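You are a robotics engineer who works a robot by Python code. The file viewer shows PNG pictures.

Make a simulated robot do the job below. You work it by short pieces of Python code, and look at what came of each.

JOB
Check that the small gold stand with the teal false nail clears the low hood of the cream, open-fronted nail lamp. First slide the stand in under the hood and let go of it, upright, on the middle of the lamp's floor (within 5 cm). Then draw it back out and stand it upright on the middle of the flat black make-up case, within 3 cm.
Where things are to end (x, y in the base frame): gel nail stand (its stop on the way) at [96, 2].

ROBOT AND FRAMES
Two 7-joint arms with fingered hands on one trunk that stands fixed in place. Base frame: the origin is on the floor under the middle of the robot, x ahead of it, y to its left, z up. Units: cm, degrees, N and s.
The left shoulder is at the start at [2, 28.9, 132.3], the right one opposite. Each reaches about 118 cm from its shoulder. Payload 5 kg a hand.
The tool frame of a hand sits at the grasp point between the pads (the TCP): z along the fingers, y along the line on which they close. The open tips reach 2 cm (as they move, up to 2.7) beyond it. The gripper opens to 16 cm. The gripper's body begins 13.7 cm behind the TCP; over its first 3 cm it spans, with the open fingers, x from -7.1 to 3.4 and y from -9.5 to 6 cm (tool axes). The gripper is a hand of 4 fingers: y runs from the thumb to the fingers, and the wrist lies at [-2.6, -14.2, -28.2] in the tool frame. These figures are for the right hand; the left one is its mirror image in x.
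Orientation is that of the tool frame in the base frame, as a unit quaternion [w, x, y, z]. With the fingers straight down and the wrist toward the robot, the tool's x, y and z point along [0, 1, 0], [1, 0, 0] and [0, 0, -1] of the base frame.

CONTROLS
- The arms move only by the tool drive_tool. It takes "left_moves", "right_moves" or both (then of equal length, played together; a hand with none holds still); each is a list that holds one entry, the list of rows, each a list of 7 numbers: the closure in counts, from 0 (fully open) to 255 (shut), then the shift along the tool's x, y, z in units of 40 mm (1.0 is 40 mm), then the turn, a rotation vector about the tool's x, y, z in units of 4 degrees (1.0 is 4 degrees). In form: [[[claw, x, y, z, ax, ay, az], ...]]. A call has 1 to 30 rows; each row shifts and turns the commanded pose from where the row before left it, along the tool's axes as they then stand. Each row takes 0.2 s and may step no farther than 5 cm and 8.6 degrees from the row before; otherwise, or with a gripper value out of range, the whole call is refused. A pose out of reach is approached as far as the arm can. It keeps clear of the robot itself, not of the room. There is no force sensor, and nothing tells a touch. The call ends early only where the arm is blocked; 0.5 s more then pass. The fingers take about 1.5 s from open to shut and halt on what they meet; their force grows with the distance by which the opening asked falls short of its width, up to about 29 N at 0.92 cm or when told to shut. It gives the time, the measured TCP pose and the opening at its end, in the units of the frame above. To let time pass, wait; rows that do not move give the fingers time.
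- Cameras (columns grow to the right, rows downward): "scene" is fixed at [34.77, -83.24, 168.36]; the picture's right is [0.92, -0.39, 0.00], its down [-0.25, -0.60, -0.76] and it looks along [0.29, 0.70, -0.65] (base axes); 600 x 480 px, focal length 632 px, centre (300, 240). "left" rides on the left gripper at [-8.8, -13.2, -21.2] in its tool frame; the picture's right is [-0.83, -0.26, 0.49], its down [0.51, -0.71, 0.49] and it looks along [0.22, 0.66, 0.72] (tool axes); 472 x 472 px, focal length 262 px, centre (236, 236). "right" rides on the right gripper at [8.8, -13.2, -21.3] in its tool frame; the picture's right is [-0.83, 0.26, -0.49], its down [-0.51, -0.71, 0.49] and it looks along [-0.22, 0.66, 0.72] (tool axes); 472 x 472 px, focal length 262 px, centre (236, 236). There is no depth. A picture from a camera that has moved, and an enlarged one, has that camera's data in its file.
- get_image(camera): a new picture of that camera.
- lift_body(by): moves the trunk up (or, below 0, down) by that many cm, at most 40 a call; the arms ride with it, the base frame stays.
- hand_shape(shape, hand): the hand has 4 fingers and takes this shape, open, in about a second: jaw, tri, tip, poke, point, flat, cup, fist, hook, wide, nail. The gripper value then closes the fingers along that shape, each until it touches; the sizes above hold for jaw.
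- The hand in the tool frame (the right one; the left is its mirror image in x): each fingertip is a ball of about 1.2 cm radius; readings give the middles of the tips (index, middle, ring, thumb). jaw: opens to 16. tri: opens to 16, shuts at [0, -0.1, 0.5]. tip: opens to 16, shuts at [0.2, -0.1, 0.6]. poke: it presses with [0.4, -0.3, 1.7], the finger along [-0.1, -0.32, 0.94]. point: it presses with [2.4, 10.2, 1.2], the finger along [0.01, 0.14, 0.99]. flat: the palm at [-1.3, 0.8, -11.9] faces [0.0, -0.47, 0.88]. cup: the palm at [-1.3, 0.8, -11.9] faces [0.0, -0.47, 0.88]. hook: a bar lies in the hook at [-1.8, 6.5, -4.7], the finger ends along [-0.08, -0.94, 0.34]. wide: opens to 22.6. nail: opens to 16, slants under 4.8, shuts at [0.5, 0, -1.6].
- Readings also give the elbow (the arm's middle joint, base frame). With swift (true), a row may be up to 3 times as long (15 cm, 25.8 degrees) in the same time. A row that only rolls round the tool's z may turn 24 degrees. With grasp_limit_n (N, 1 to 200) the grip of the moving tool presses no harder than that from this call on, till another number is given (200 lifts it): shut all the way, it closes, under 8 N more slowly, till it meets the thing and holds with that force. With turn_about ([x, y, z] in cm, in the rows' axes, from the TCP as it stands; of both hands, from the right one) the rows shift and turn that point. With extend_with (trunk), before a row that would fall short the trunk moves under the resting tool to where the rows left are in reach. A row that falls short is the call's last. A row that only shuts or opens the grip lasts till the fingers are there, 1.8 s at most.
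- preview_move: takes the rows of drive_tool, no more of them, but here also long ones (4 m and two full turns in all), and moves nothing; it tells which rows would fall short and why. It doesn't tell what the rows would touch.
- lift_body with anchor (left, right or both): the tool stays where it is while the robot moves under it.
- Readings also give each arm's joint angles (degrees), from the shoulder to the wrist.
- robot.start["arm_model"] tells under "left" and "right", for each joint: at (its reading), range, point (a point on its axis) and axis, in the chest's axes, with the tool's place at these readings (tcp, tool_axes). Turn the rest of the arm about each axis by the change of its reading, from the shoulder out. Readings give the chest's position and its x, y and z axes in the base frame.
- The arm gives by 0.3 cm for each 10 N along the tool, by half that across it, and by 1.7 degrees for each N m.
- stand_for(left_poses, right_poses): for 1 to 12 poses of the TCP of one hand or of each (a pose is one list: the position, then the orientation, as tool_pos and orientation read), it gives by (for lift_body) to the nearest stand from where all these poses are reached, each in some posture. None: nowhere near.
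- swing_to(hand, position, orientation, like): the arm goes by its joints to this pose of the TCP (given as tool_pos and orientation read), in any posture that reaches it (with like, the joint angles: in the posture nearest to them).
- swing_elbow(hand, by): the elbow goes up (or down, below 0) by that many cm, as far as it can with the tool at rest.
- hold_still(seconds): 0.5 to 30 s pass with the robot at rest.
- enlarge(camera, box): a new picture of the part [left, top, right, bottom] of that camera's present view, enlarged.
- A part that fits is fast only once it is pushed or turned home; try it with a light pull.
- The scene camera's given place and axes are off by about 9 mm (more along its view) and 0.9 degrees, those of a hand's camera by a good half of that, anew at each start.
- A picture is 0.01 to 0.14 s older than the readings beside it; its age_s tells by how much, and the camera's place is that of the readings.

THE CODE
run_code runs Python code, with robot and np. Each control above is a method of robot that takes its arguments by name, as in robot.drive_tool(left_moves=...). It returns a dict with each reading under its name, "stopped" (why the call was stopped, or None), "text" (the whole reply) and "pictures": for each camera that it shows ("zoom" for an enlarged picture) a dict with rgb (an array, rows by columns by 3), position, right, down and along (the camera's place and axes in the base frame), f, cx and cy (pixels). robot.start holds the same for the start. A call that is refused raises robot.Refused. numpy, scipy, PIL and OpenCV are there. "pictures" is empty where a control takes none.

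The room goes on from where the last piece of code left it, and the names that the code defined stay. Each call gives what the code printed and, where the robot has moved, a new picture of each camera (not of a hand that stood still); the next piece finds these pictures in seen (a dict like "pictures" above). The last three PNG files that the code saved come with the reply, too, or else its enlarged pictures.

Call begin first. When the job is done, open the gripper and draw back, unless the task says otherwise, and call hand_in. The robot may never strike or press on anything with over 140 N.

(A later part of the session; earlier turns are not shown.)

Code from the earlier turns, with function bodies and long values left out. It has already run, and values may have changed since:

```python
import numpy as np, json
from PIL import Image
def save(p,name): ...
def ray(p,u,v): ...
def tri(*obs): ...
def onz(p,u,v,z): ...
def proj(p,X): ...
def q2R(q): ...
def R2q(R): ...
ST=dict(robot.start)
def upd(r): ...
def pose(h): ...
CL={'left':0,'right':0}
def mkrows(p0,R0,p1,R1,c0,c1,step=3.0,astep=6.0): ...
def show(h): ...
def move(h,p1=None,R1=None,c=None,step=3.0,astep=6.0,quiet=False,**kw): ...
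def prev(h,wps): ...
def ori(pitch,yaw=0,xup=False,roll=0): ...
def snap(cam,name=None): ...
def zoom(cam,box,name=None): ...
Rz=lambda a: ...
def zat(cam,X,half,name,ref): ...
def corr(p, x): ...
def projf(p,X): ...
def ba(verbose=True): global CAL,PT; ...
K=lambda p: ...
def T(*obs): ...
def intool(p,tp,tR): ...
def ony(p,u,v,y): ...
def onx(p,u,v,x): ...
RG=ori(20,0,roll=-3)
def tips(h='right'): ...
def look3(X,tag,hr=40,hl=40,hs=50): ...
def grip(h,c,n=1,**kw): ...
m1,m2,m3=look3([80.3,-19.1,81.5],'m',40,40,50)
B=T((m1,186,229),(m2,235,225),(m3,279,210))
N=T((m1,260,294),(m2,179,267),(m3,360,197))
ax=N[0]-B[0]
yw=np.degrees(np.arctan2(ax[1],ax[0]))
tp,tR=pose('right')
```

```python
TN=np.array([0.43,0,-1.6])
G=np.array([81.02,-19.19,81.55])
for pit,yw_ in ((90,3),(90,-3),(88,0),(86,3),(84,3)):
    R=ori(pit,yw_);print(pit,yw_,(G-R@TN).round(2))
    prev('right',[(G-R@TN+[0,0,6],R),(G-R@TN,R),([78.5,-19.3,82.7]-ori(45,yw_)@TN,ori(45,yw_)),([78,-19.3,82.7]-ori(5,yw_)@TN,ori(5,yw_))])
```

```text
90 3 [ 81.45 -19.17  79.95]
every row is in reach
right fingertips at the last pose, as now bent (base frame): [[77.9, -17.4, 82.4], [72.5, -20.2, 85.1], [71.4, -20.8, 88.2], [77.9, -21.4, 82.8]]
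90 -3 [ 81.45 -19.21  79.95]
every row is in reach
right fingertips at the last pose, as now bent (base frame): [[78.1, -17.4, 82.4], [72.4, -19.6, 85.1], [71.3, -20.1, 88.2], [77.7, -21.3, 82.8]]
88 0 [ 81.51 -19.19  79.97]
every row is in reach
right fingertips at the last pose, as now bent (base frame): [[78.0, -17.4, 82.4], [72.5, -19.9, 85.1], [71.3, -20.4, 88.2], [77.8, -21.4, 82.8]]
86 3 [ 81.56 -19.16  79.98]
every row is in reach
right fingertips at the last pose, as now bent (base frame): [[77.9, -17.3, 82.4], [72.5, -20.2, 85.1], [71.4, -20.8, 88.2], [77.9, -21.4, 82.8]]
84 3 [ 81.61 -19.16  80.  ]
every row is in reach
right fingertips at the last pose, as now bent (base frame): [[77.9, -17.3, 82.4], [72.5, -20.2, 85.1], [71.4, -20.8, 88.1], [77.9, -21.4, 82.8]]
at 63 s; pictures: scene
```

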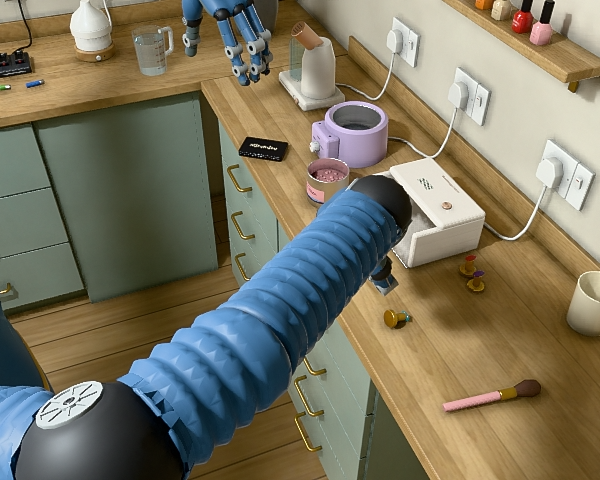

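```python
R90=ori(90,2)
move('right',G-R90@TN+[0,0,8],R90,c=196,step=2.5)
move('right',G-R90@TN+[0,0,2.5],R90,step=1.2)
print(tips(),ST['right_fingertips'])
o1,o2,o3=look3(G+[0,0,1],'o',45,40,50)
for f in(o1,o2,o3):print(proj(K(f),B[0]),proj(K(f),N[0]),[proj(K(f),t) for t in tips()[[0,3]]])
```

```text
right [81.48, -19.35, 87.84] [0.0, -0.016, 1.0, -0.001] w 3.36 j [107.7, 21.6, 58.1, 44.4, -24.1, -76.8, -81.0] el [43.32, -42.51, 118.49] t 65.2
right [81.3, -19.07, 82.46] [0.001, -0.016, 1.0, -0.001] w 3.36 j [104.7, 22.1, 57.2, 46.3, -24.0, -72.7, -82.8] el [43.62, -42.86, 116.42] t 67.6
[[ 80.87 -15.99  83.93]
 [ 82.91 -19.62  89.76]
 [ 85.81 -20.04  91.09]
 [ 81.12 -22.34  84.28]] [[0.33, 3.09, -1.48], [-1.61, -0.62, -7.3], [-4.49, -1.13, -8.62], [0.28, -3.27, -1.81]]
[ 97.5 208.3] [236.6 308.8] [array([291.5,  84.5]), array([213.7, 384.1])]
[258.8 237.1] [203.6 279.5] [array([199.7, 261.7]), array([203.8, 179.7])]
[262.6 232.7] [342.1 218.9] [array([274.5, 121. ]), array([365.2, 230.9])]
at 68 s; pictures: scene, right, o1.png, o2.png, o3.png
```

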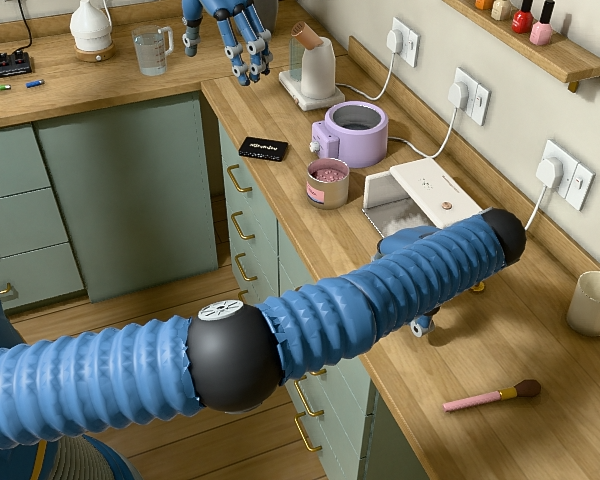

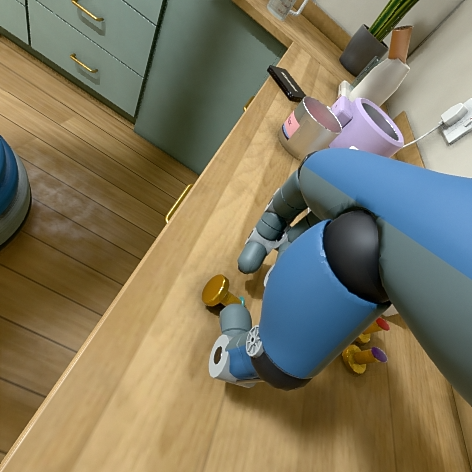

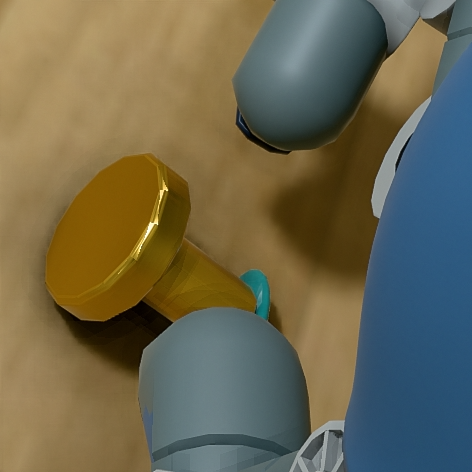

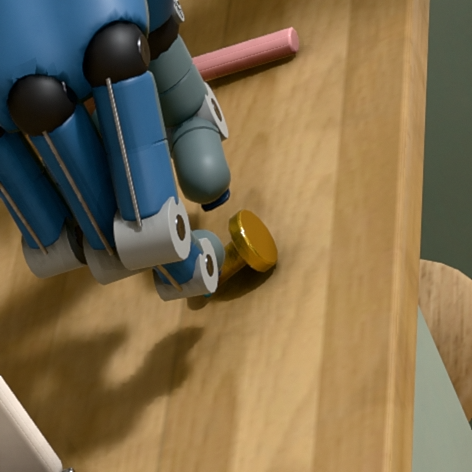

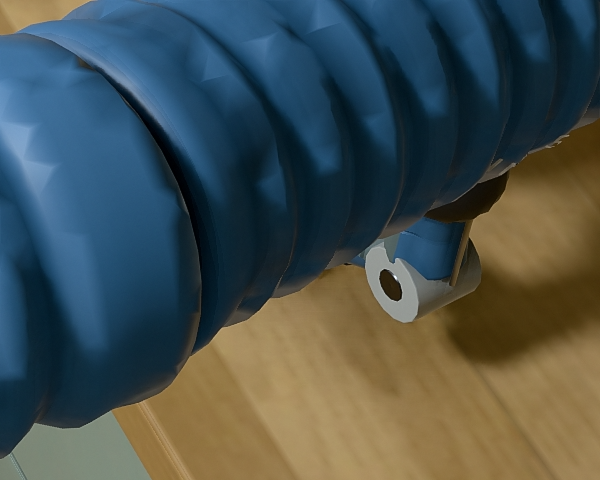

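```python
print(T((o1,105,230),(o2,258,238)))
G=np.array([81.02,-19.35,81.6])
move('right',G-R90@TN,R90,step=0.6)
print(tips(),ST['right_fingertips'])
p1,p2,p3=look3(G,'p',45,40,50)
for f in(p1,p2):print(proj(K(f),B[0]),proj(K(f),N[0]),[proj(K(f),t) for t in tips()[[0,3]]])
```

```text
(array([ 79.03, -19.55,  81.8 ]), [0.1, 0.1])
right [81.54, -19.34, 80.08] [-0.002, -0.021, 1.0, -0.001] w 3.36 j [102.7, 21.6, 57.1, 44.9, -23.8, -72.6, -84.7] el [44.02, -42.56, 114.69] t 69.1
[[ 81.09 -16.26  81.56]
 [ 83.2  -19.88  87.37]
 [ 86.11 -20.26  88.68]
 [ 81.4  -22.62  81.9 ]] [[0.33, 3.09, -1.48], [-1.61, -0.62, -7.3], [-4.49, -1.13, -8.62], [0.28, -3.27, -1.81]]
[122.8 180.7] [267.5 292.7] [array([265.8, 124.9]), array([187.7, 427.5])]
[252.8 225. ] [197.6 267.5] [array([210.8, 285.5]), array([213.2, 204.6])]
at 69 s; pictures: scene, right, p1.png, p2.png, p3.png
```

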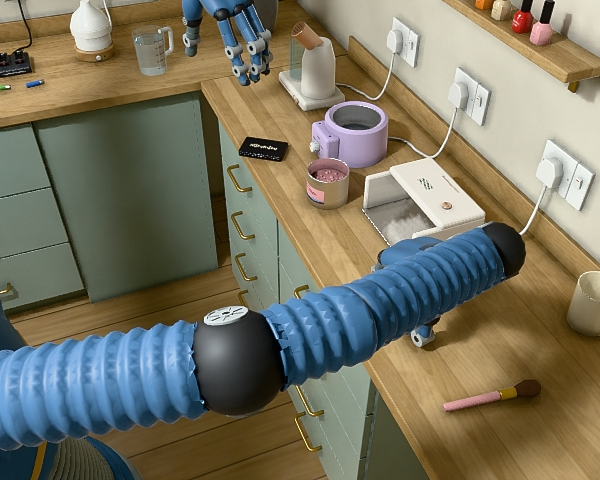

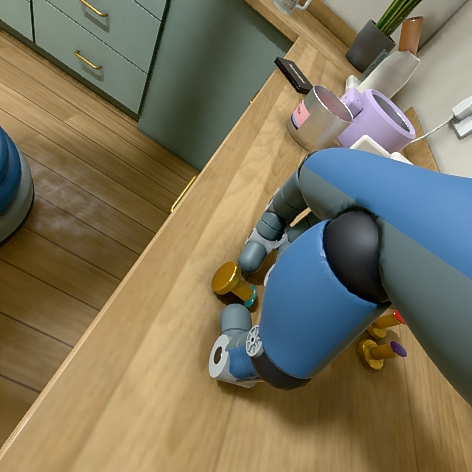

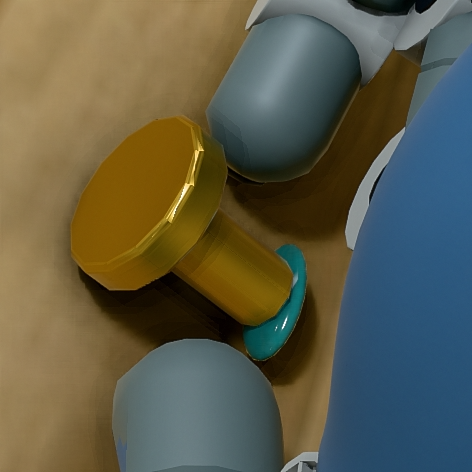

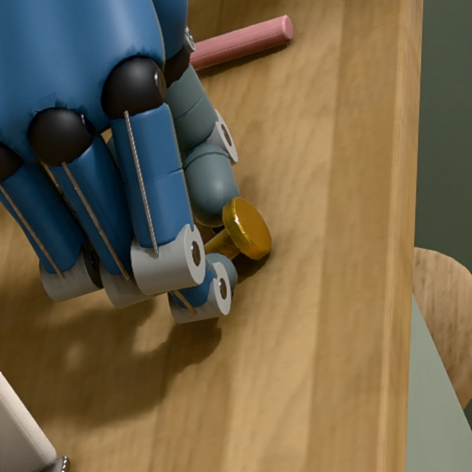

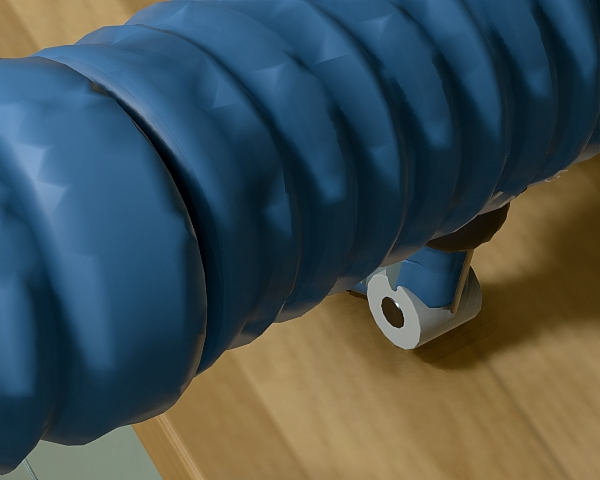

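```python
move('right',pose('right')[0]+[-0.05,0,-0.3],R90,step=0.3)
print(tips(),ST['right_fingertips'])
grip('right',255,grasp_limit_n=5)
print(tips(),ST['right_fingertips'])
q1,q2,q3=look3(G,'q',45,40,50)
```

```text
right [81.6, -19.12, 79.92] [-0.001, -0.016, 1.0, 0.002] w 3.37 j [102.7, 22.1, 57.1, 45.7, -23.7, -71.6, -84.5] el [43.94, -43.18, 114.69] t 69.8
[[ 81.17 -16.05  81.41]
 [ 83.24 -19.72  87.21]
 [ 86.14 -20.14  88.53]
 [ 81.43 -22.4   81.72]] [[0.33, 3.09, -1.48], [-1.61, -0.62, -7.3], [-4.49, -1.13, -8.62], [0.28, -3.27, -1.81]]
right [81.66, -19.23, 79.76] [0.0, -0.017, 1.0, 0.002] w 0.99 j [102.6, 22.2, 57.1, 45.8, -23.7, -71.6, -84.5] el [43.94, -43.18, 114.69] t 72.1
[[ 81.03 -17.62  81.27]
 [ 83.28 -19.83  88.16]
 [ 86.15 -20.09  89.51]
 [ 81.52 -21.23  81.59]] [[0.57, 1.64, -1.5], [-1.6, -0.62, -8.4], [-4.46, -0.97, -9.75], [0.21, -1.99, -1.84]]
at 72 s; pictures: scene, right, q1.png, q2.png, q3.png
```

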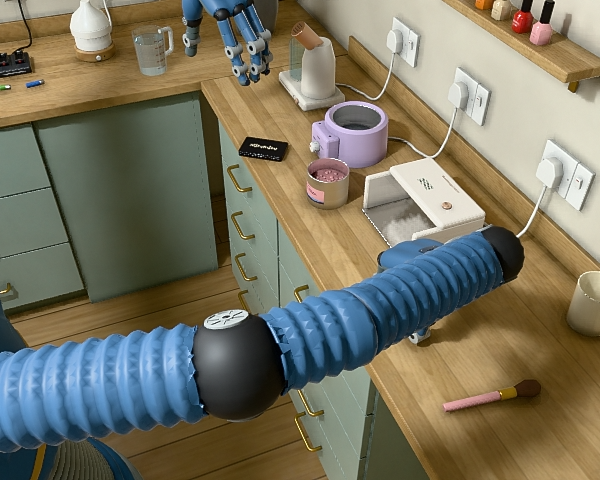

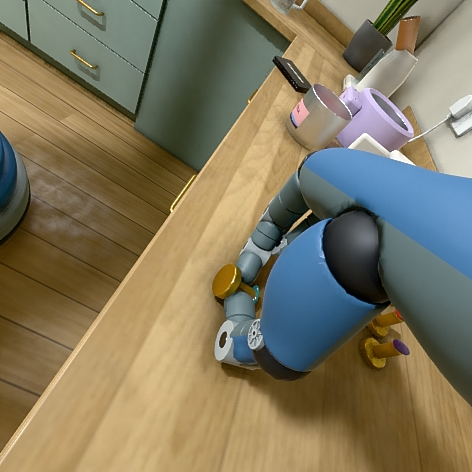

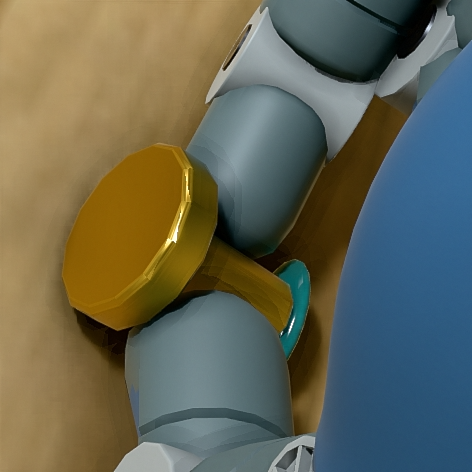

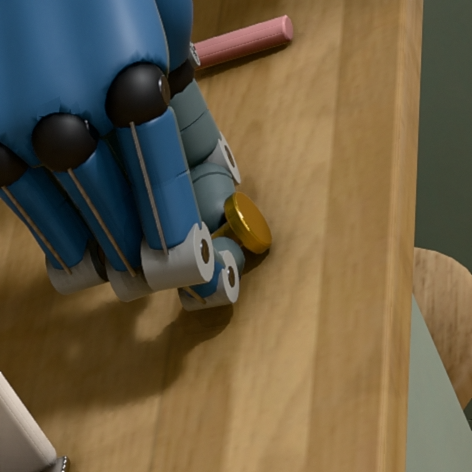

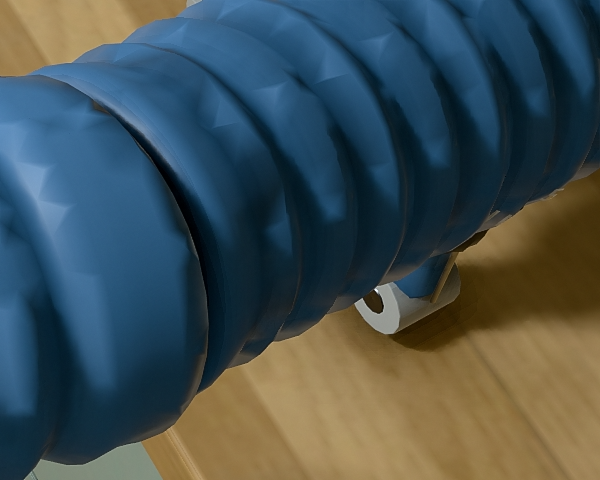

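```python
def path(h,wps,c=None,step=3.0,astep=6.0,**kw):
    p0,R0=pose(h);rows=[];c=CL[h] if c is None else c
    for p1,R1 in wps:
        p1=np.array(p1,float);rows+=mkrows(p0,R0,p1,R1,c,c,step,astep);p0,R0=p1,R1
    for i in range(0,len(rows),30):
        r=upd(robot.drive_tool(**{h+'_moves':[rows[i:i+30]]},**kw))
        if r['stopped']: print('STOPPED',r['stopped']);break
    CL[h]=c;show(h);return r
TN=np.array([0.39,-0.17,-1.67])
wps=[]
for pit in np.linspace(90,5,16):
    ph=np.radians(pit+15)
    hgt=max(2.25*np.cos(ph)+1.57*np.sin(ph),1.5*np.cos(ph)+1.57*np.sin(ph),1.25)
    g=np.array([81.27-2.3*(90-pit)/85,-19.42,80.2+hgt+0.5])
    R=ori(pit,2);wps.append((g-R@TN,R))
path('right',wps)
print(tips(),ST['right_fingertips'])
r1,r2,r3=look3([79,-19.4,82.5],'r',45,40,50)
```

```text
right [80.43, -19.15, 83.6] [0.674, -0.012, 0.738, 0.009] w 0.98 j [113.4, 42.4, 31.3, 111.9, -57.9, 45.0, -107.6] el [34.58, -57.85, 118.26] t 76.5
[[ 78.84 -17.56  83.16]
 [ 71.65 -19.86  86.01]
 [ 70.77 -20.25  88.98]
 [ 78.64 -21.19  83.56]] [[0.57, 1.64, -1.5], [-1.6, -0.45, -8.98], [-4.48, -0.83, -10.14], [0.21, -1.99, -1.84]]
at 77 s; pictures: scene, right, r1.png, r2.png, r3.png
```

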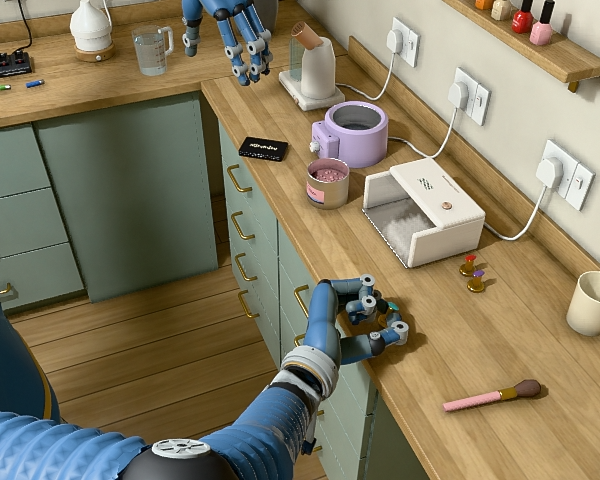

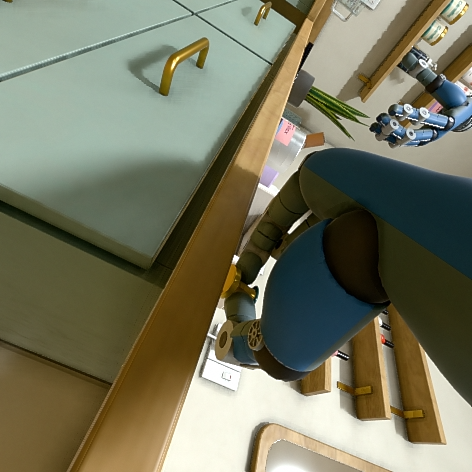

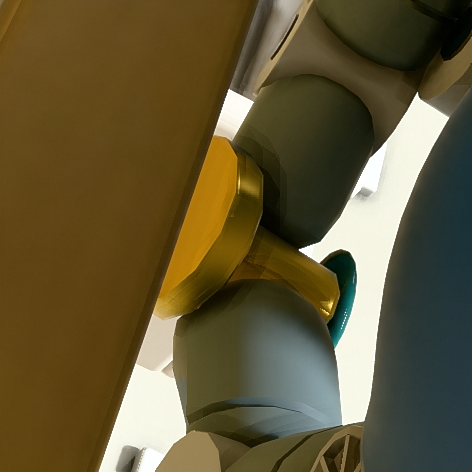

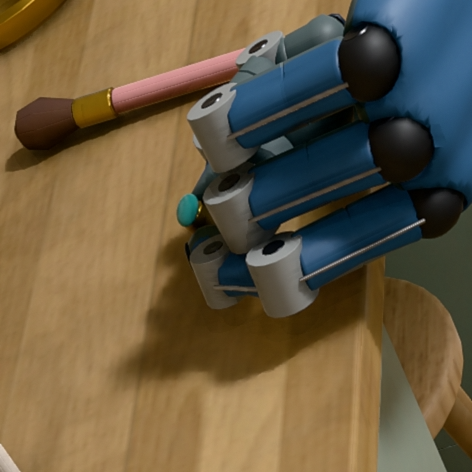

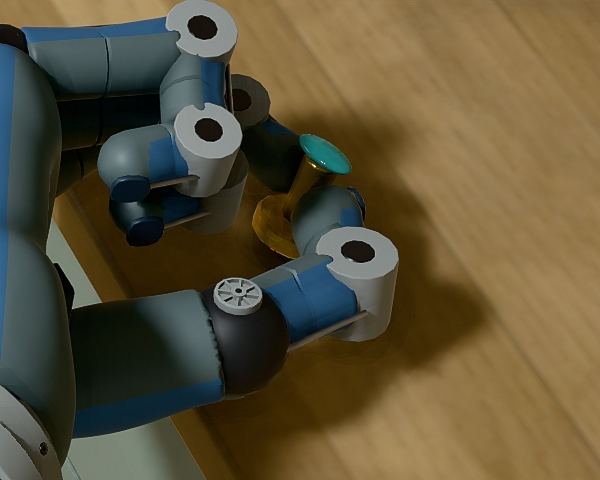

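```python
n=T((r3,325,154),(r2,189,210));print('nail',n)
print('nail via r1',T((r3,325,154),(r2,189,210),(r1,337,300)))
bb=T((r1,215,235),(r3,291,227));print('base mid',bb)
a_=n[0]-bb[0];print(a_,np.degrees(np.arccos(a_[2]/np.linalg.norm(a_))))
```

```text
nail (array([ 79.31, -19.22,  84.95]), [0.0, 0.0])
nail via r1 (array([ 79.25, -19.1 ,  84.99]), [0.14, 0.03, 0.15])
base mid (array([ 77.9 , -19.76,  82.1 ]), [0.02, 0.02])
[1.41 0.54 2.85] 27.913662376525604
at 77 s; pictures: none, as the robot has not moved
```

```python
tp,tR=pose('right')
move('right',tp+[0,0,-0.85],ori(4,2),step=0.25)
print(tips(),ST['right_fingertips'])
s=snap('scene');t0=zat('scene',[79,-19.4,82.5],50,'t0.png',s)
CL['right']=240
grip('right',215,n=8)
grip('right',190,n=3)
upd(robot.hold_still(seconds=0.5))
s=snap('scene');l=snap('left')
t3=zat('scene',[79,-19.4,82.5],50,'t3.png',s);t2=zat('left',[79,-19.4,82.5],40,'t2.png',l)
```

```text
right [80.69, -19.05, 82.83] [0.684, -0.014, 0.73, 0.015] w 0.98 j [111.5, 42.2, 31.5, 110.8, -60.3, 47.0, -107.1] el [34.97, -57.38, 117.14] t 77.7
[[ 79.09 -17.47  82.36]
 [ 71.86 -19.87  85.01]
 [ 70.91 -20.3   87.96]
 [ 78.92 -21.11  82.73]] [[0.57, 1.64, -1.5], [-1.6, -0.45, -8.98], [-4.48, -0.83, -10.14], [0.21, -1.99, -1.84]]
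right [80.63, -19.09, 82.85] [0.684, -0.014, 0.73, 0.015] w 2.42 j [111.4, 42.1, 31.5, 110.8, -60.3, 46.9, -107.1] el [35.2, -57.92, 117.16] t 79.8
right [80.62, -19.09, 82.85] [0.684, -0.014, 0.73, 0.015] w 3.76 j [111.4, 42.2, 31.5, 110.8, -60.3, 46.9, -107.1] el [35.2, -57.92, 117.16] t 81.2
at 82 s; pictures: scene, right, t0.png, t3.png, t2.png
```

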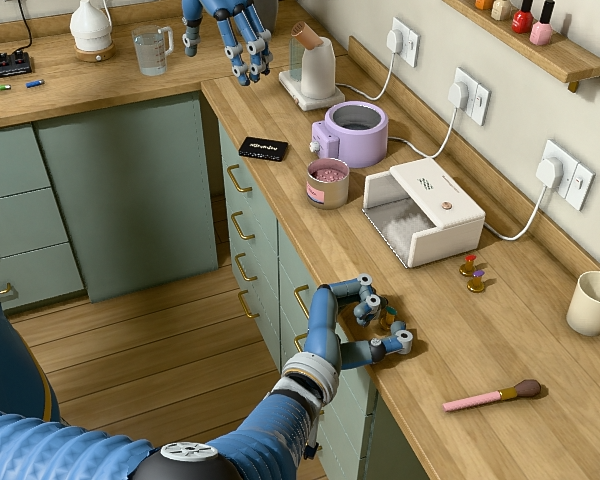

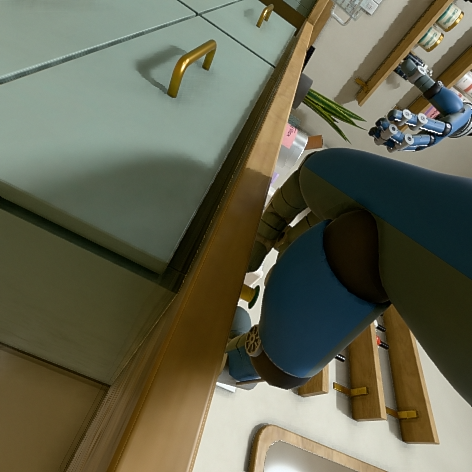

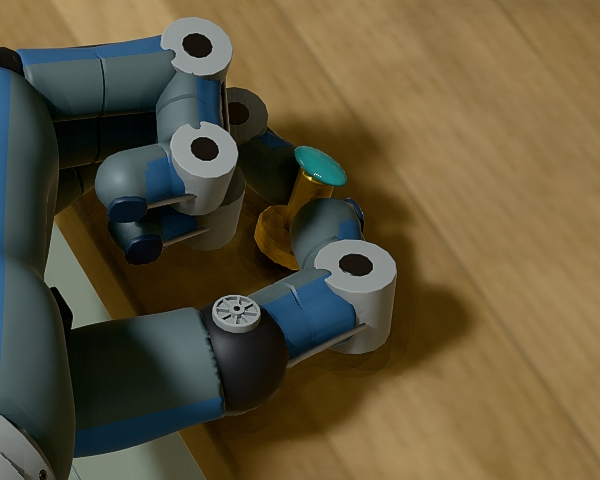

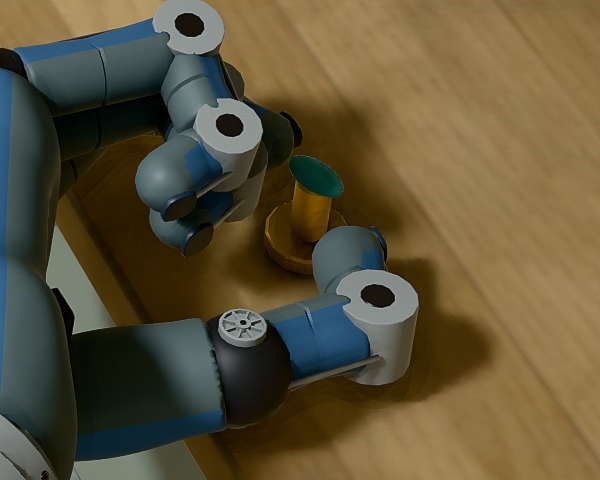

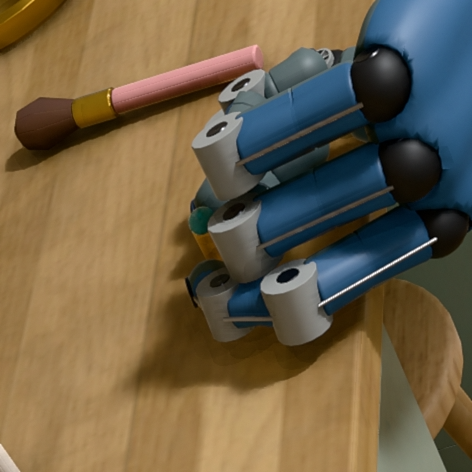

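```python
tp,tR=pose('right')
move('right',tp+[-6,0,0.4],tR,step=1.2)
move('right',[70,-19.2,85],RG,step=2)
upd(robot.hand_shape(shape='tip',hand='right'));CL['right']=0
grip('right',185)
u1,u2,u3=look3([78.9,-19.2,82.3],'u',40,40,50)
```

```text
right [74.59, -19.22, 83.21] [0.684, -0.014, 0.729, 0.014] w 3.76 j [113.8, 45.7, 28.7, 120.1, -58.2, 50.1, -114.0] el [32.97, -59.57, 117.94] t 83.5
right [70.03, -19.19, 84.85] [0.573, -0.019, 0.819, -0.016] w 3.77 j [131.1, 44.5, 23.3, 129.3, -36.8, 35.3, -115.5] el [28.82, -59.35, 126.43] t 84.7
right [70.01, -19.18, 84.88] [0.573, -0.019, 0.819, -0.016] w 4.38 j [131.1, 44.4, 23.2, 129.4, -36.6, 35.4, -115.6] el [28.84, -59.38, 126.64] t 88.3
at 88 s; pictures: scene, right, u1.png, u2.png, u3.png
```

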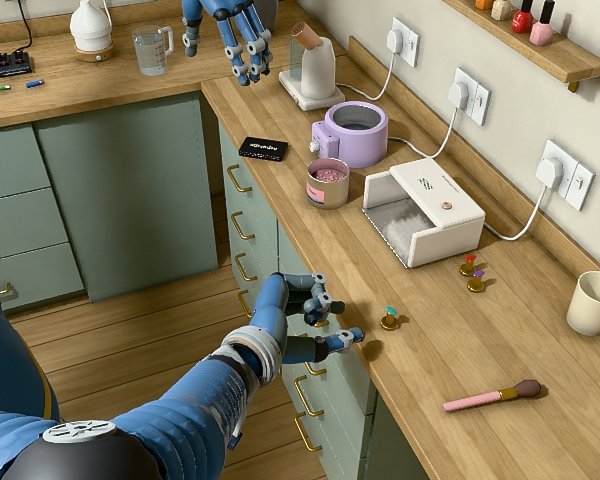

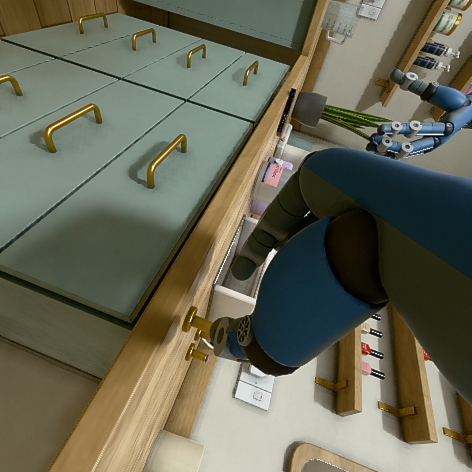

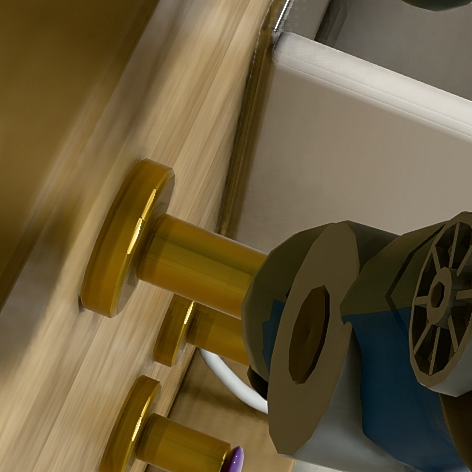

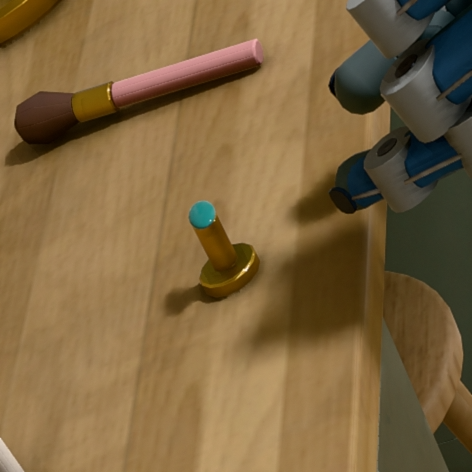

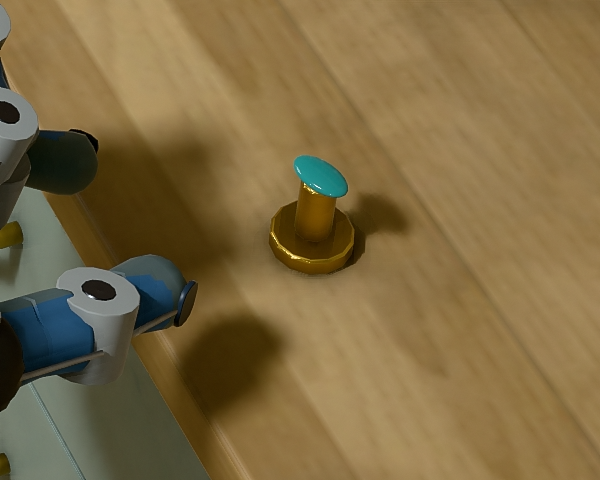

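```python
nl=T((u2,202,214),(u3,321,176));bs=T((u1,143,245),(u2,229,265),(u3,312,230));print(nl,bs)
print(tips())
print('seen idx',T((u2,357,180),(u3,66,162)),'thumb',T((u2,359,87),(u3,155,287)))
from PIL import ImageDraw
def overlay(f,name,balls=(),pts=(),scale=2):
    k=K(f);im=Image.fromarray(f['rgb']).resize((f['rgb'].shape[1]*scale,f['rgb'].shape[0]*scale),Image.LANCZOS)
    im=im.point(lambda v:255*(v/255)**0.7);d=ImageDraw.Draw(im)
    for X,rad in balls:
        u,v=projf(k,X)*scale;r=rad*k['f']/((np.array(X)-k['position'])@k['along'])*scale
        d.ellipse([u-r,v-r,u+r,v+r],outline=(255,0,0));d.ellipse([u-2,v-2,u+2,v+2],fill=(255,0,0))
    for X in pts:
        u,v=projf(k,X)*scale;d.ellipse([u-2,v-2,u+2,v+2],fill=(0,255,0))
    im.save(name)
tt=tips()
for f,nm in((u2,'ov2.png'),(u3,'ov3.png')): overlay(f,nm,[(tt[0],1.25),(tt[3],1.25)],[nl[0],bs[0]])
```

```text
(array([ 78.92, -19.43,  84.13]), [0.0, 0.0]) (array([ 78.94, -19.51,  80.92]), [0.18, 0.05, 0.19])
[[ 70.52 -15.8   84.39]
 [ 63.59 -19.63  88.88]
 [ 63.41 -20.    92.18]
 [ 70.56 -22.7   84.85]]
seen idx (array([ 70.31, -15.79,  84.78]), [0.07, 0.07]) thumb (array([ 70.42, -22.67,  85.18]), [0.06, 0.06])
at 88 s; pictures: ov2.png, ov3.png
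```

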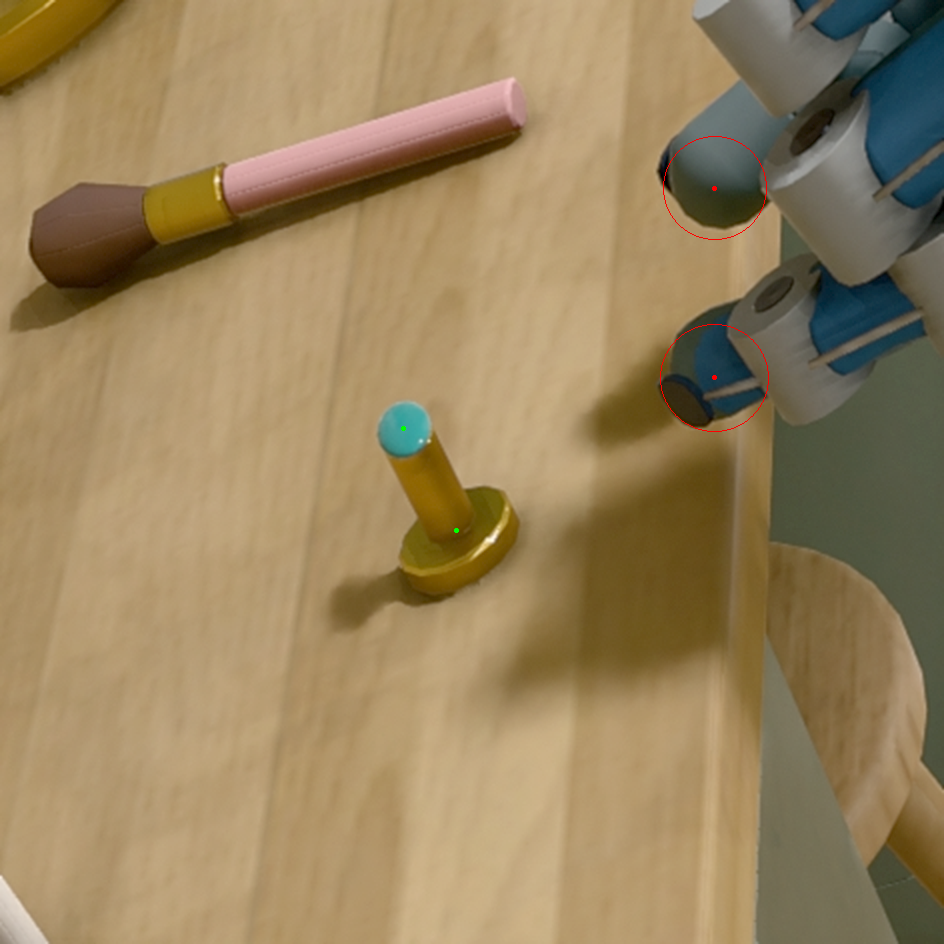

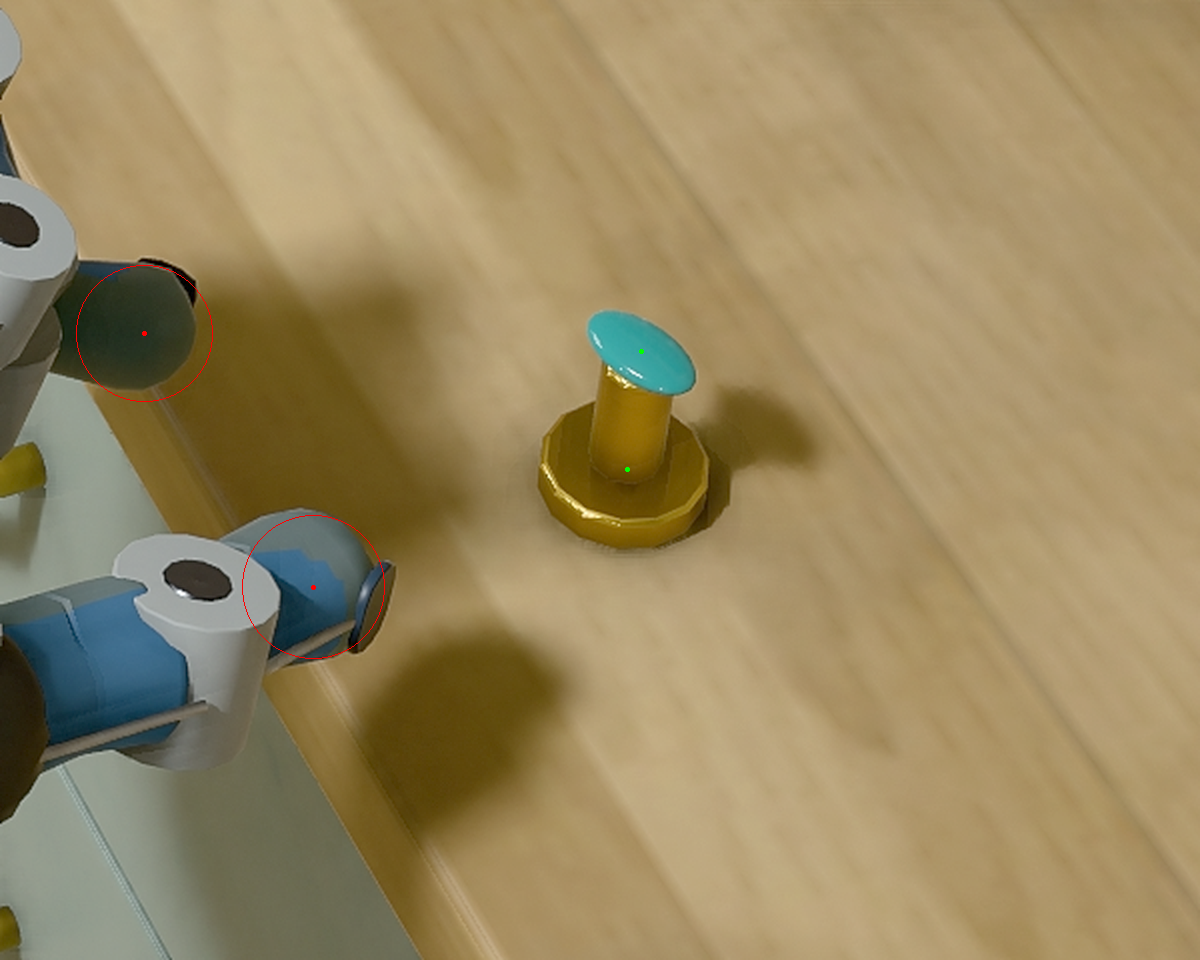

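```python
move('right',[75,-19.3,82.6],RG,step=1.5)
move('right',[78.9,-19.3,82.5],RG,step=1)
grip('right',215,n=2)
print(tips())
grip('right',255,grasp_limit_n=3)
print(tips(),ST['right_fingertips'])
s=snap('scene');v0=zat('scene',[78.9,-19.4,82.5],50,'v0.png',s)
move('right',pose('right')[0]+[0,0,0.25],RG)
for i in range(6):
    upd(robot.hold_still(seconds=1));print(ST['time_s'],ST['right_width'],ST['right_fingertips'][0],ST['right_fingertips'][3])
    if ST['right_width']<0.85: break
r=snap('right')
v3=zat('scene',[78.9,-19.4,82.5],50,'v3.png',s);v1=zat('right',[78.9,-19.4,82.5],45,'v1.png',r)
```

```text
right [75.12, -19.11, 82.72] [0.572, -0.022, 0.82, -0.014] w 4.36 j [124.8, 42.8, 27.1, 120.6, -41.5, 32.1, -110.7] el [31.44, -58.23, 124.25] t 89.7
right [78.88, -19.35, 82.41] [0.575, -0.021, 0.818, -0.014] w 4.36 j [121.7, 42.0, 30.0, 114.6, -45.1, 29.3, -106.9] el [33.02, -57.58, 122.75] t 91.5
right [78.88, -19.35, 82.42] [0.575, -0.021, 0.818, -0.014] w 2.23 j [121.7, 42.0, 30.0, 114.6, -45.1, 29.3, -106.9] el [32.77, -57.49, 122.89] t 93.6
[[ 79.41 -16.94  81.88]
 [ 72.49 -19.77  86.51]
 [ 72.32 -20.25  89.66]
 [ 79.34 -21.98  82.2 ]]
right [78.89, -19.54, 82.43] [0.576, -0.021, 0.817, -0.013] w 0.95 j [121.7, 42.1, 30.0, 114.7, -45.1, 29.4, -106.9] el [32.64, -57.41, 122.85] t 94.9
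[[ 79.36 -17.81  81.83]
 [ 71.79 -20.2   86.6 ]
 [ 71.56 -20.34  89.85]
 [ 79.43 -21.41  82.34]] [[0.32, 1.75, 0.65], [-1.51, -0.71, -8.09], [-4.48, -0.99, -9.4], [0.0, -1.87, 0.53]]
right [78.78, -19.54, 82.53] [0.574, -0.024, 0.818, -0.017] w 0.93 j [122.5, 41.7, 29.5, 114.9, -44.3, 29.0, -107.1] el [32.58, -57.3, 123.37] t 95.5
96.5 0.93 [0.4, 1.66, 0.73] [0.0, -1.87, 0.53]
97.5 0.93 [0.4, 1.66, 0.73] [0.0, -1.87, 0.53]
98.5 0.94 [0.4, 1.66, 0.73] [0.18, -1.89, 0.45]
99.5 0.94 [0.4, 1.66, 0.73] [0.18, -1.89, 0.45]
100.5 0.94 [0.4, 1.66, 0.73] [0.18, -1.89, 0.45]
101.5 0.94 [0.4, 1.66, 0.73] [0.18, -1.89, 0.45]
at 102 s; pictures: scene, right, v0.png, v3.png, v1.png
```

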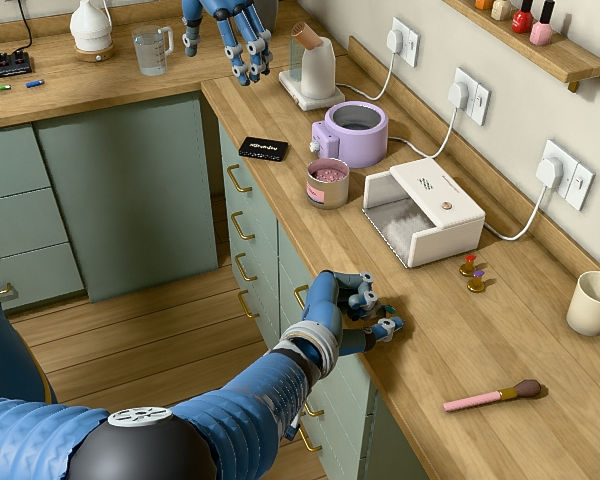

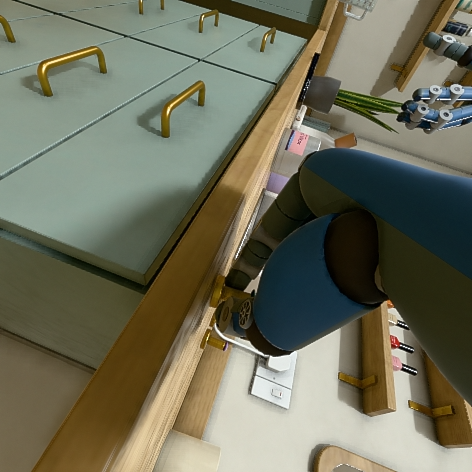

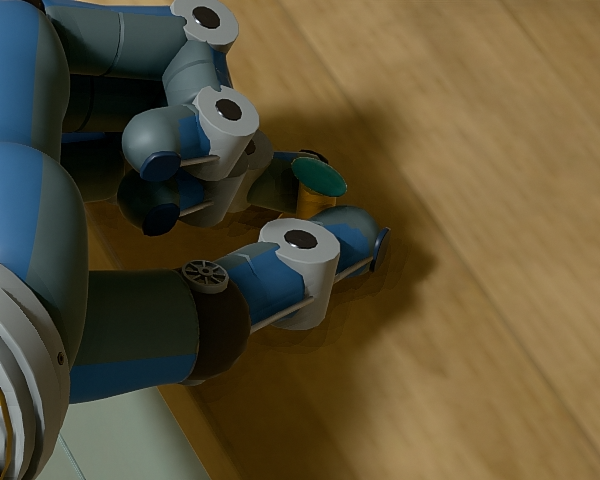

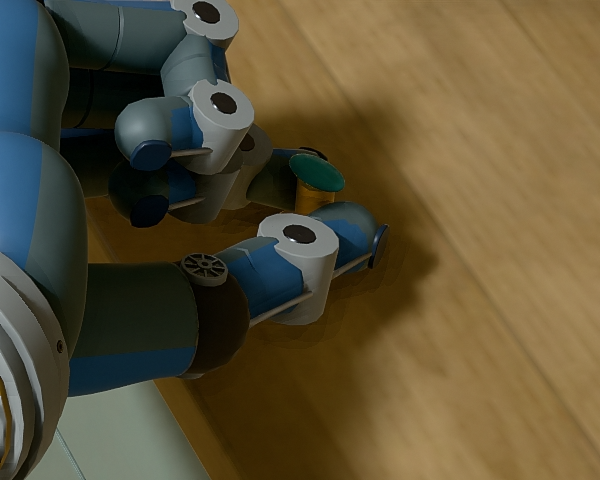

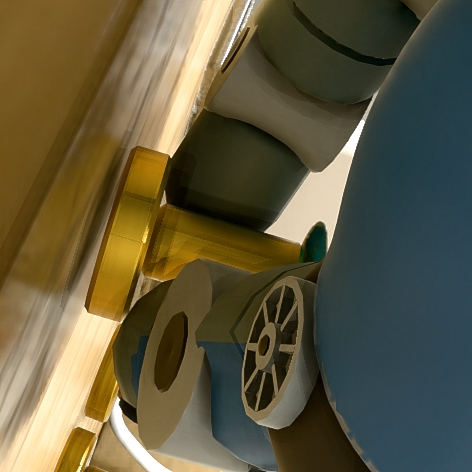

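```python
prev('right',[([81,-8,83.1],RG),([84,2.2,83.1],RG),([96.5,2.2,83.0],RG)])
for P in ([78.8,-19.4,83.1],[80.5,-10,83.1],[83,2.2,83.1],[86,2.2,83.1]):
    move('right',P,RG,step=1.5)
    if ST['right_width']<0.85: print('creep');break
print(tips(),ST['right_fingertips'])
w1,w2,w3=look3([90,2,84],'w',80,55,60)
```

```text
every row is in reach
right fingertips at the last pose, as now bent (base frame): [[97.0, 3.9, 82.4], [89.3, 1.9, 87.4], [89.2, 1.6, 90.6], [97.0, 0.4, 82.9]]
right [78.82, -19.32, 83.17] [0.572, -0.019, 0.82, -0.016] w 0.94 j [123.1, 41.8, 29.9, 115.2, -42.8, 28.6, -107.7] el [32.43, -57.65, 123.74] t 102.3
right [80.51, -9.95, 83.1] [0.572, -0.02, 0.82, -0.016] w 0.94 j [121.0, 28.5, 32.3, 112.3, -31.6, 34.7, -109.2] el [37.65, -48.35, 125.49] t 104.3
right [83.02, 2.19, 83.03] [0.575, -0.023, 0.818, -0.014] w 0.94 j [118.5, 13.1, 35.8, 104.2, -20.5, 37.7, -109.1] el [42.18, -36.95, 125.88] t 106.6
right [85.85, 2.27, 83.2] [0.572, -0.022, 0.82, -0.013] w 0.94 j [117.1, 13.1, 36.8, 99.0, -22.1, 33.3, -107.6] el [42.23, -37.0, 124.82] t 107.4
[[86.36  3.91 82.5 ]
 [78.57  1.82 87.46]
 [78.46  1.54 90.84]
 [86.28  0.34 83.1 ]] [[0.4, 1.66, 0.73], [-1.46, -0.49, -8.31], [-4.57, -0.93, -9.58], [0.04, -1.93, 0.43]]
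at 107 s; pictures: scene, right, w1.png, w2.png, w3.png
```

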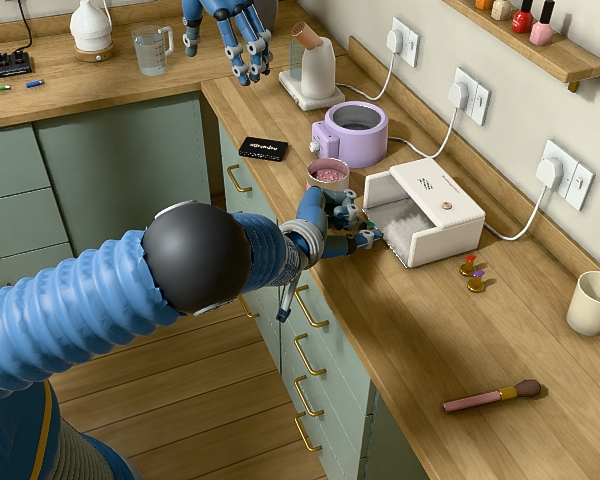

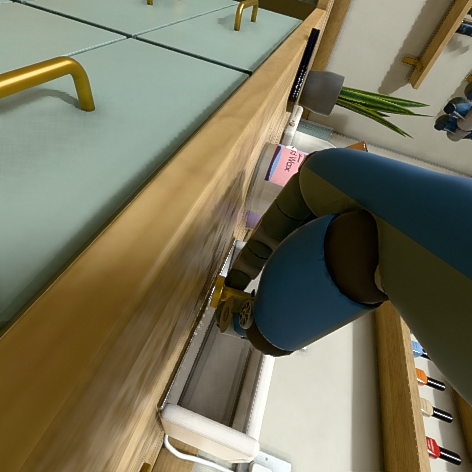

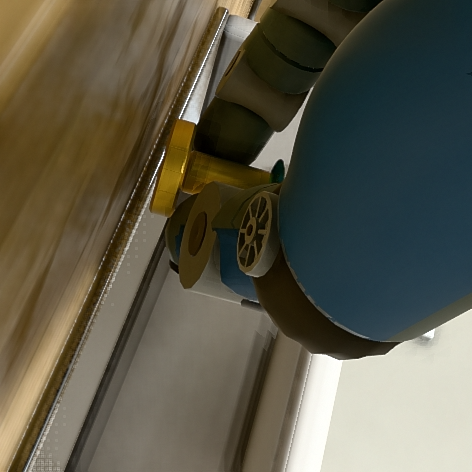

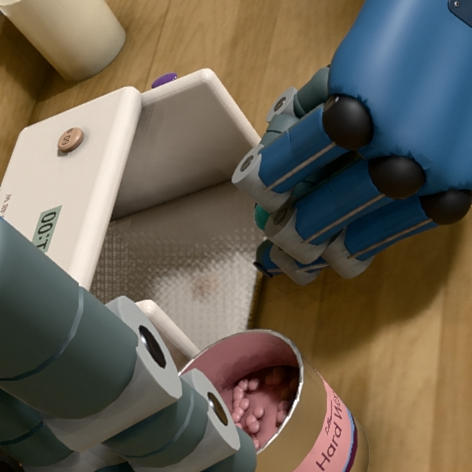

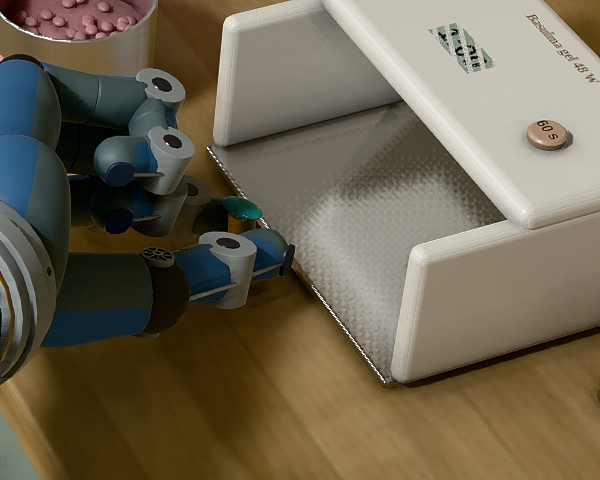

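```python
pip=T((w3,161,85),(w2,249,163));print('ring PIP disc',pip,'rel TCP',pip[0]-pose('right')[0])
print('disc outer ring',[onz(K(w3),u,v,pip[0][2]) for u,v in [(186,93),(178,78),(175,101),(138,75)]])
print('foremost in left view',[onz(K(w2),232,180,z) for z in (90,90.5,91)])
print('nail',onz(K(w3),242,208,84.85))
print('hood front right low',T((w3,525,229),(w2,139,98)))
for z in (89,89.5,90):
    print(z,'hood front edge left cam',[onz(K(w2),u,v,z) for u,v in [(132,130),(112,210),(95,270)]],'scene',[onz(K(w3),u,v,z) for u,v in [(505,219),(400,98),(330,18)]])
print('wall R front inner/outer',T((w3,418,254),(w2,206,74)))
print('floor FL,FR',T((w3,207,146),(w1,222,8)),onz(K(w3),387,384,80.55))
```

```text
ring PIP disc (array([82.45,  5.62, 91.38]), [0.02, 0.02]) rel TCP [-3.4   3.35  8.18]
disc outer ring [array([83.28,  4.55, 91.38]), array([83.45,  5.8 , 91.38]), array([82.5 ,  4.18, 91.38]), array([81.71,  6.76, 91.38])]
foremost in left view [array([84.64,  4.67, 90.  ]), array([84.2 ,  5.35, 90.5 ]), array([83.76,  6.02, 91.  ])]
nail [85.84  2.39 84.85]
hood front right low (array([95.16, -8.32, 89.04]), [0.04, 0.04])
89 hood front edge left cam [array([95.05, -5.19, 89.  ]), array([94.78,  2.2 , 89.  ]), array([94.77,  7.21, 89.  ])] scene [array([94.64, -7.32, 89.  ]), array([94.68,  2.85, 89.  ]), array([94.68, 10.26, 89.  ])]
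89.5 hood front edge left cam [array([94.47, -4.4 , 89.5 ]), array([94.21,  2.89, 89.5 ]), array([94.2 ,  7.83, 89.5 ])] scene [array([94.26, -7.8 , 89.5 ]), array([94.3 ,  2.31, 89.5 ]), array([94.3 ,  9.67, 89.5 ])]
90 hood front edge left cam [array([93.9 , -3.61, 90.  ]), array([93.64,  3.58, 90.  ]), array([93.63,  8.45, 90.  ])] scene [array([93.89, -8.28, 90.  ]), array([93.92,  1.76, 90.  ]), array([93.92,  9.08, 90.  ])]
wall R front inner/outer (array([89.55, -7.96, 89.02]), [0.07, 0.07])
floor FL,FR (array([89.2 , 12.27, 80.41]), [0.1, 0.1]) [88.99 -7.9  80.55]
at 107 s; pictures: none, as the robot has not moved
```

```python
move('right',[90,2.1,83.15],RG,step=1)
move('right',[94,2.1,83.05],RG,step=0.8)
print(tips(),ST['right_fingertips'])
x1,x2,x3=look3([92,2,85],'x',110,55,60)
```

```text
right [90.05, 1.95, 83.12] [0.573, -0.024, 0.819, -0.015] w 0.94 j [114.1, 12.9, 38.3, 91.6, -25.4, 28.5, -105.9] el [43.41, -36.69, 122.81] t 108.8
right [93.84, 2.22, 83.12] [0.573, -0.019, 0.819, -0.015] w 0.94 j [110.6, 12.6, 41.0, 83.8, -27.6, 23.5, -105.1] el [43.98, -36.41, 120.4] t 110.3
[[94.31  3.89 82.5 ]
 [86.54  1.82 87.36]
 [86.42  1.54 90.73]
 [94.26  0.29 83.02]] [[0.34, 1.69, 0.65], [-1.46, -0.49, -8.31], [-4.57, -0.93, -9.58], [0.04, -1.93, 0.43]]
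at 110 s; pictures: scene, right, x1.png, x2.png, x3.png
```

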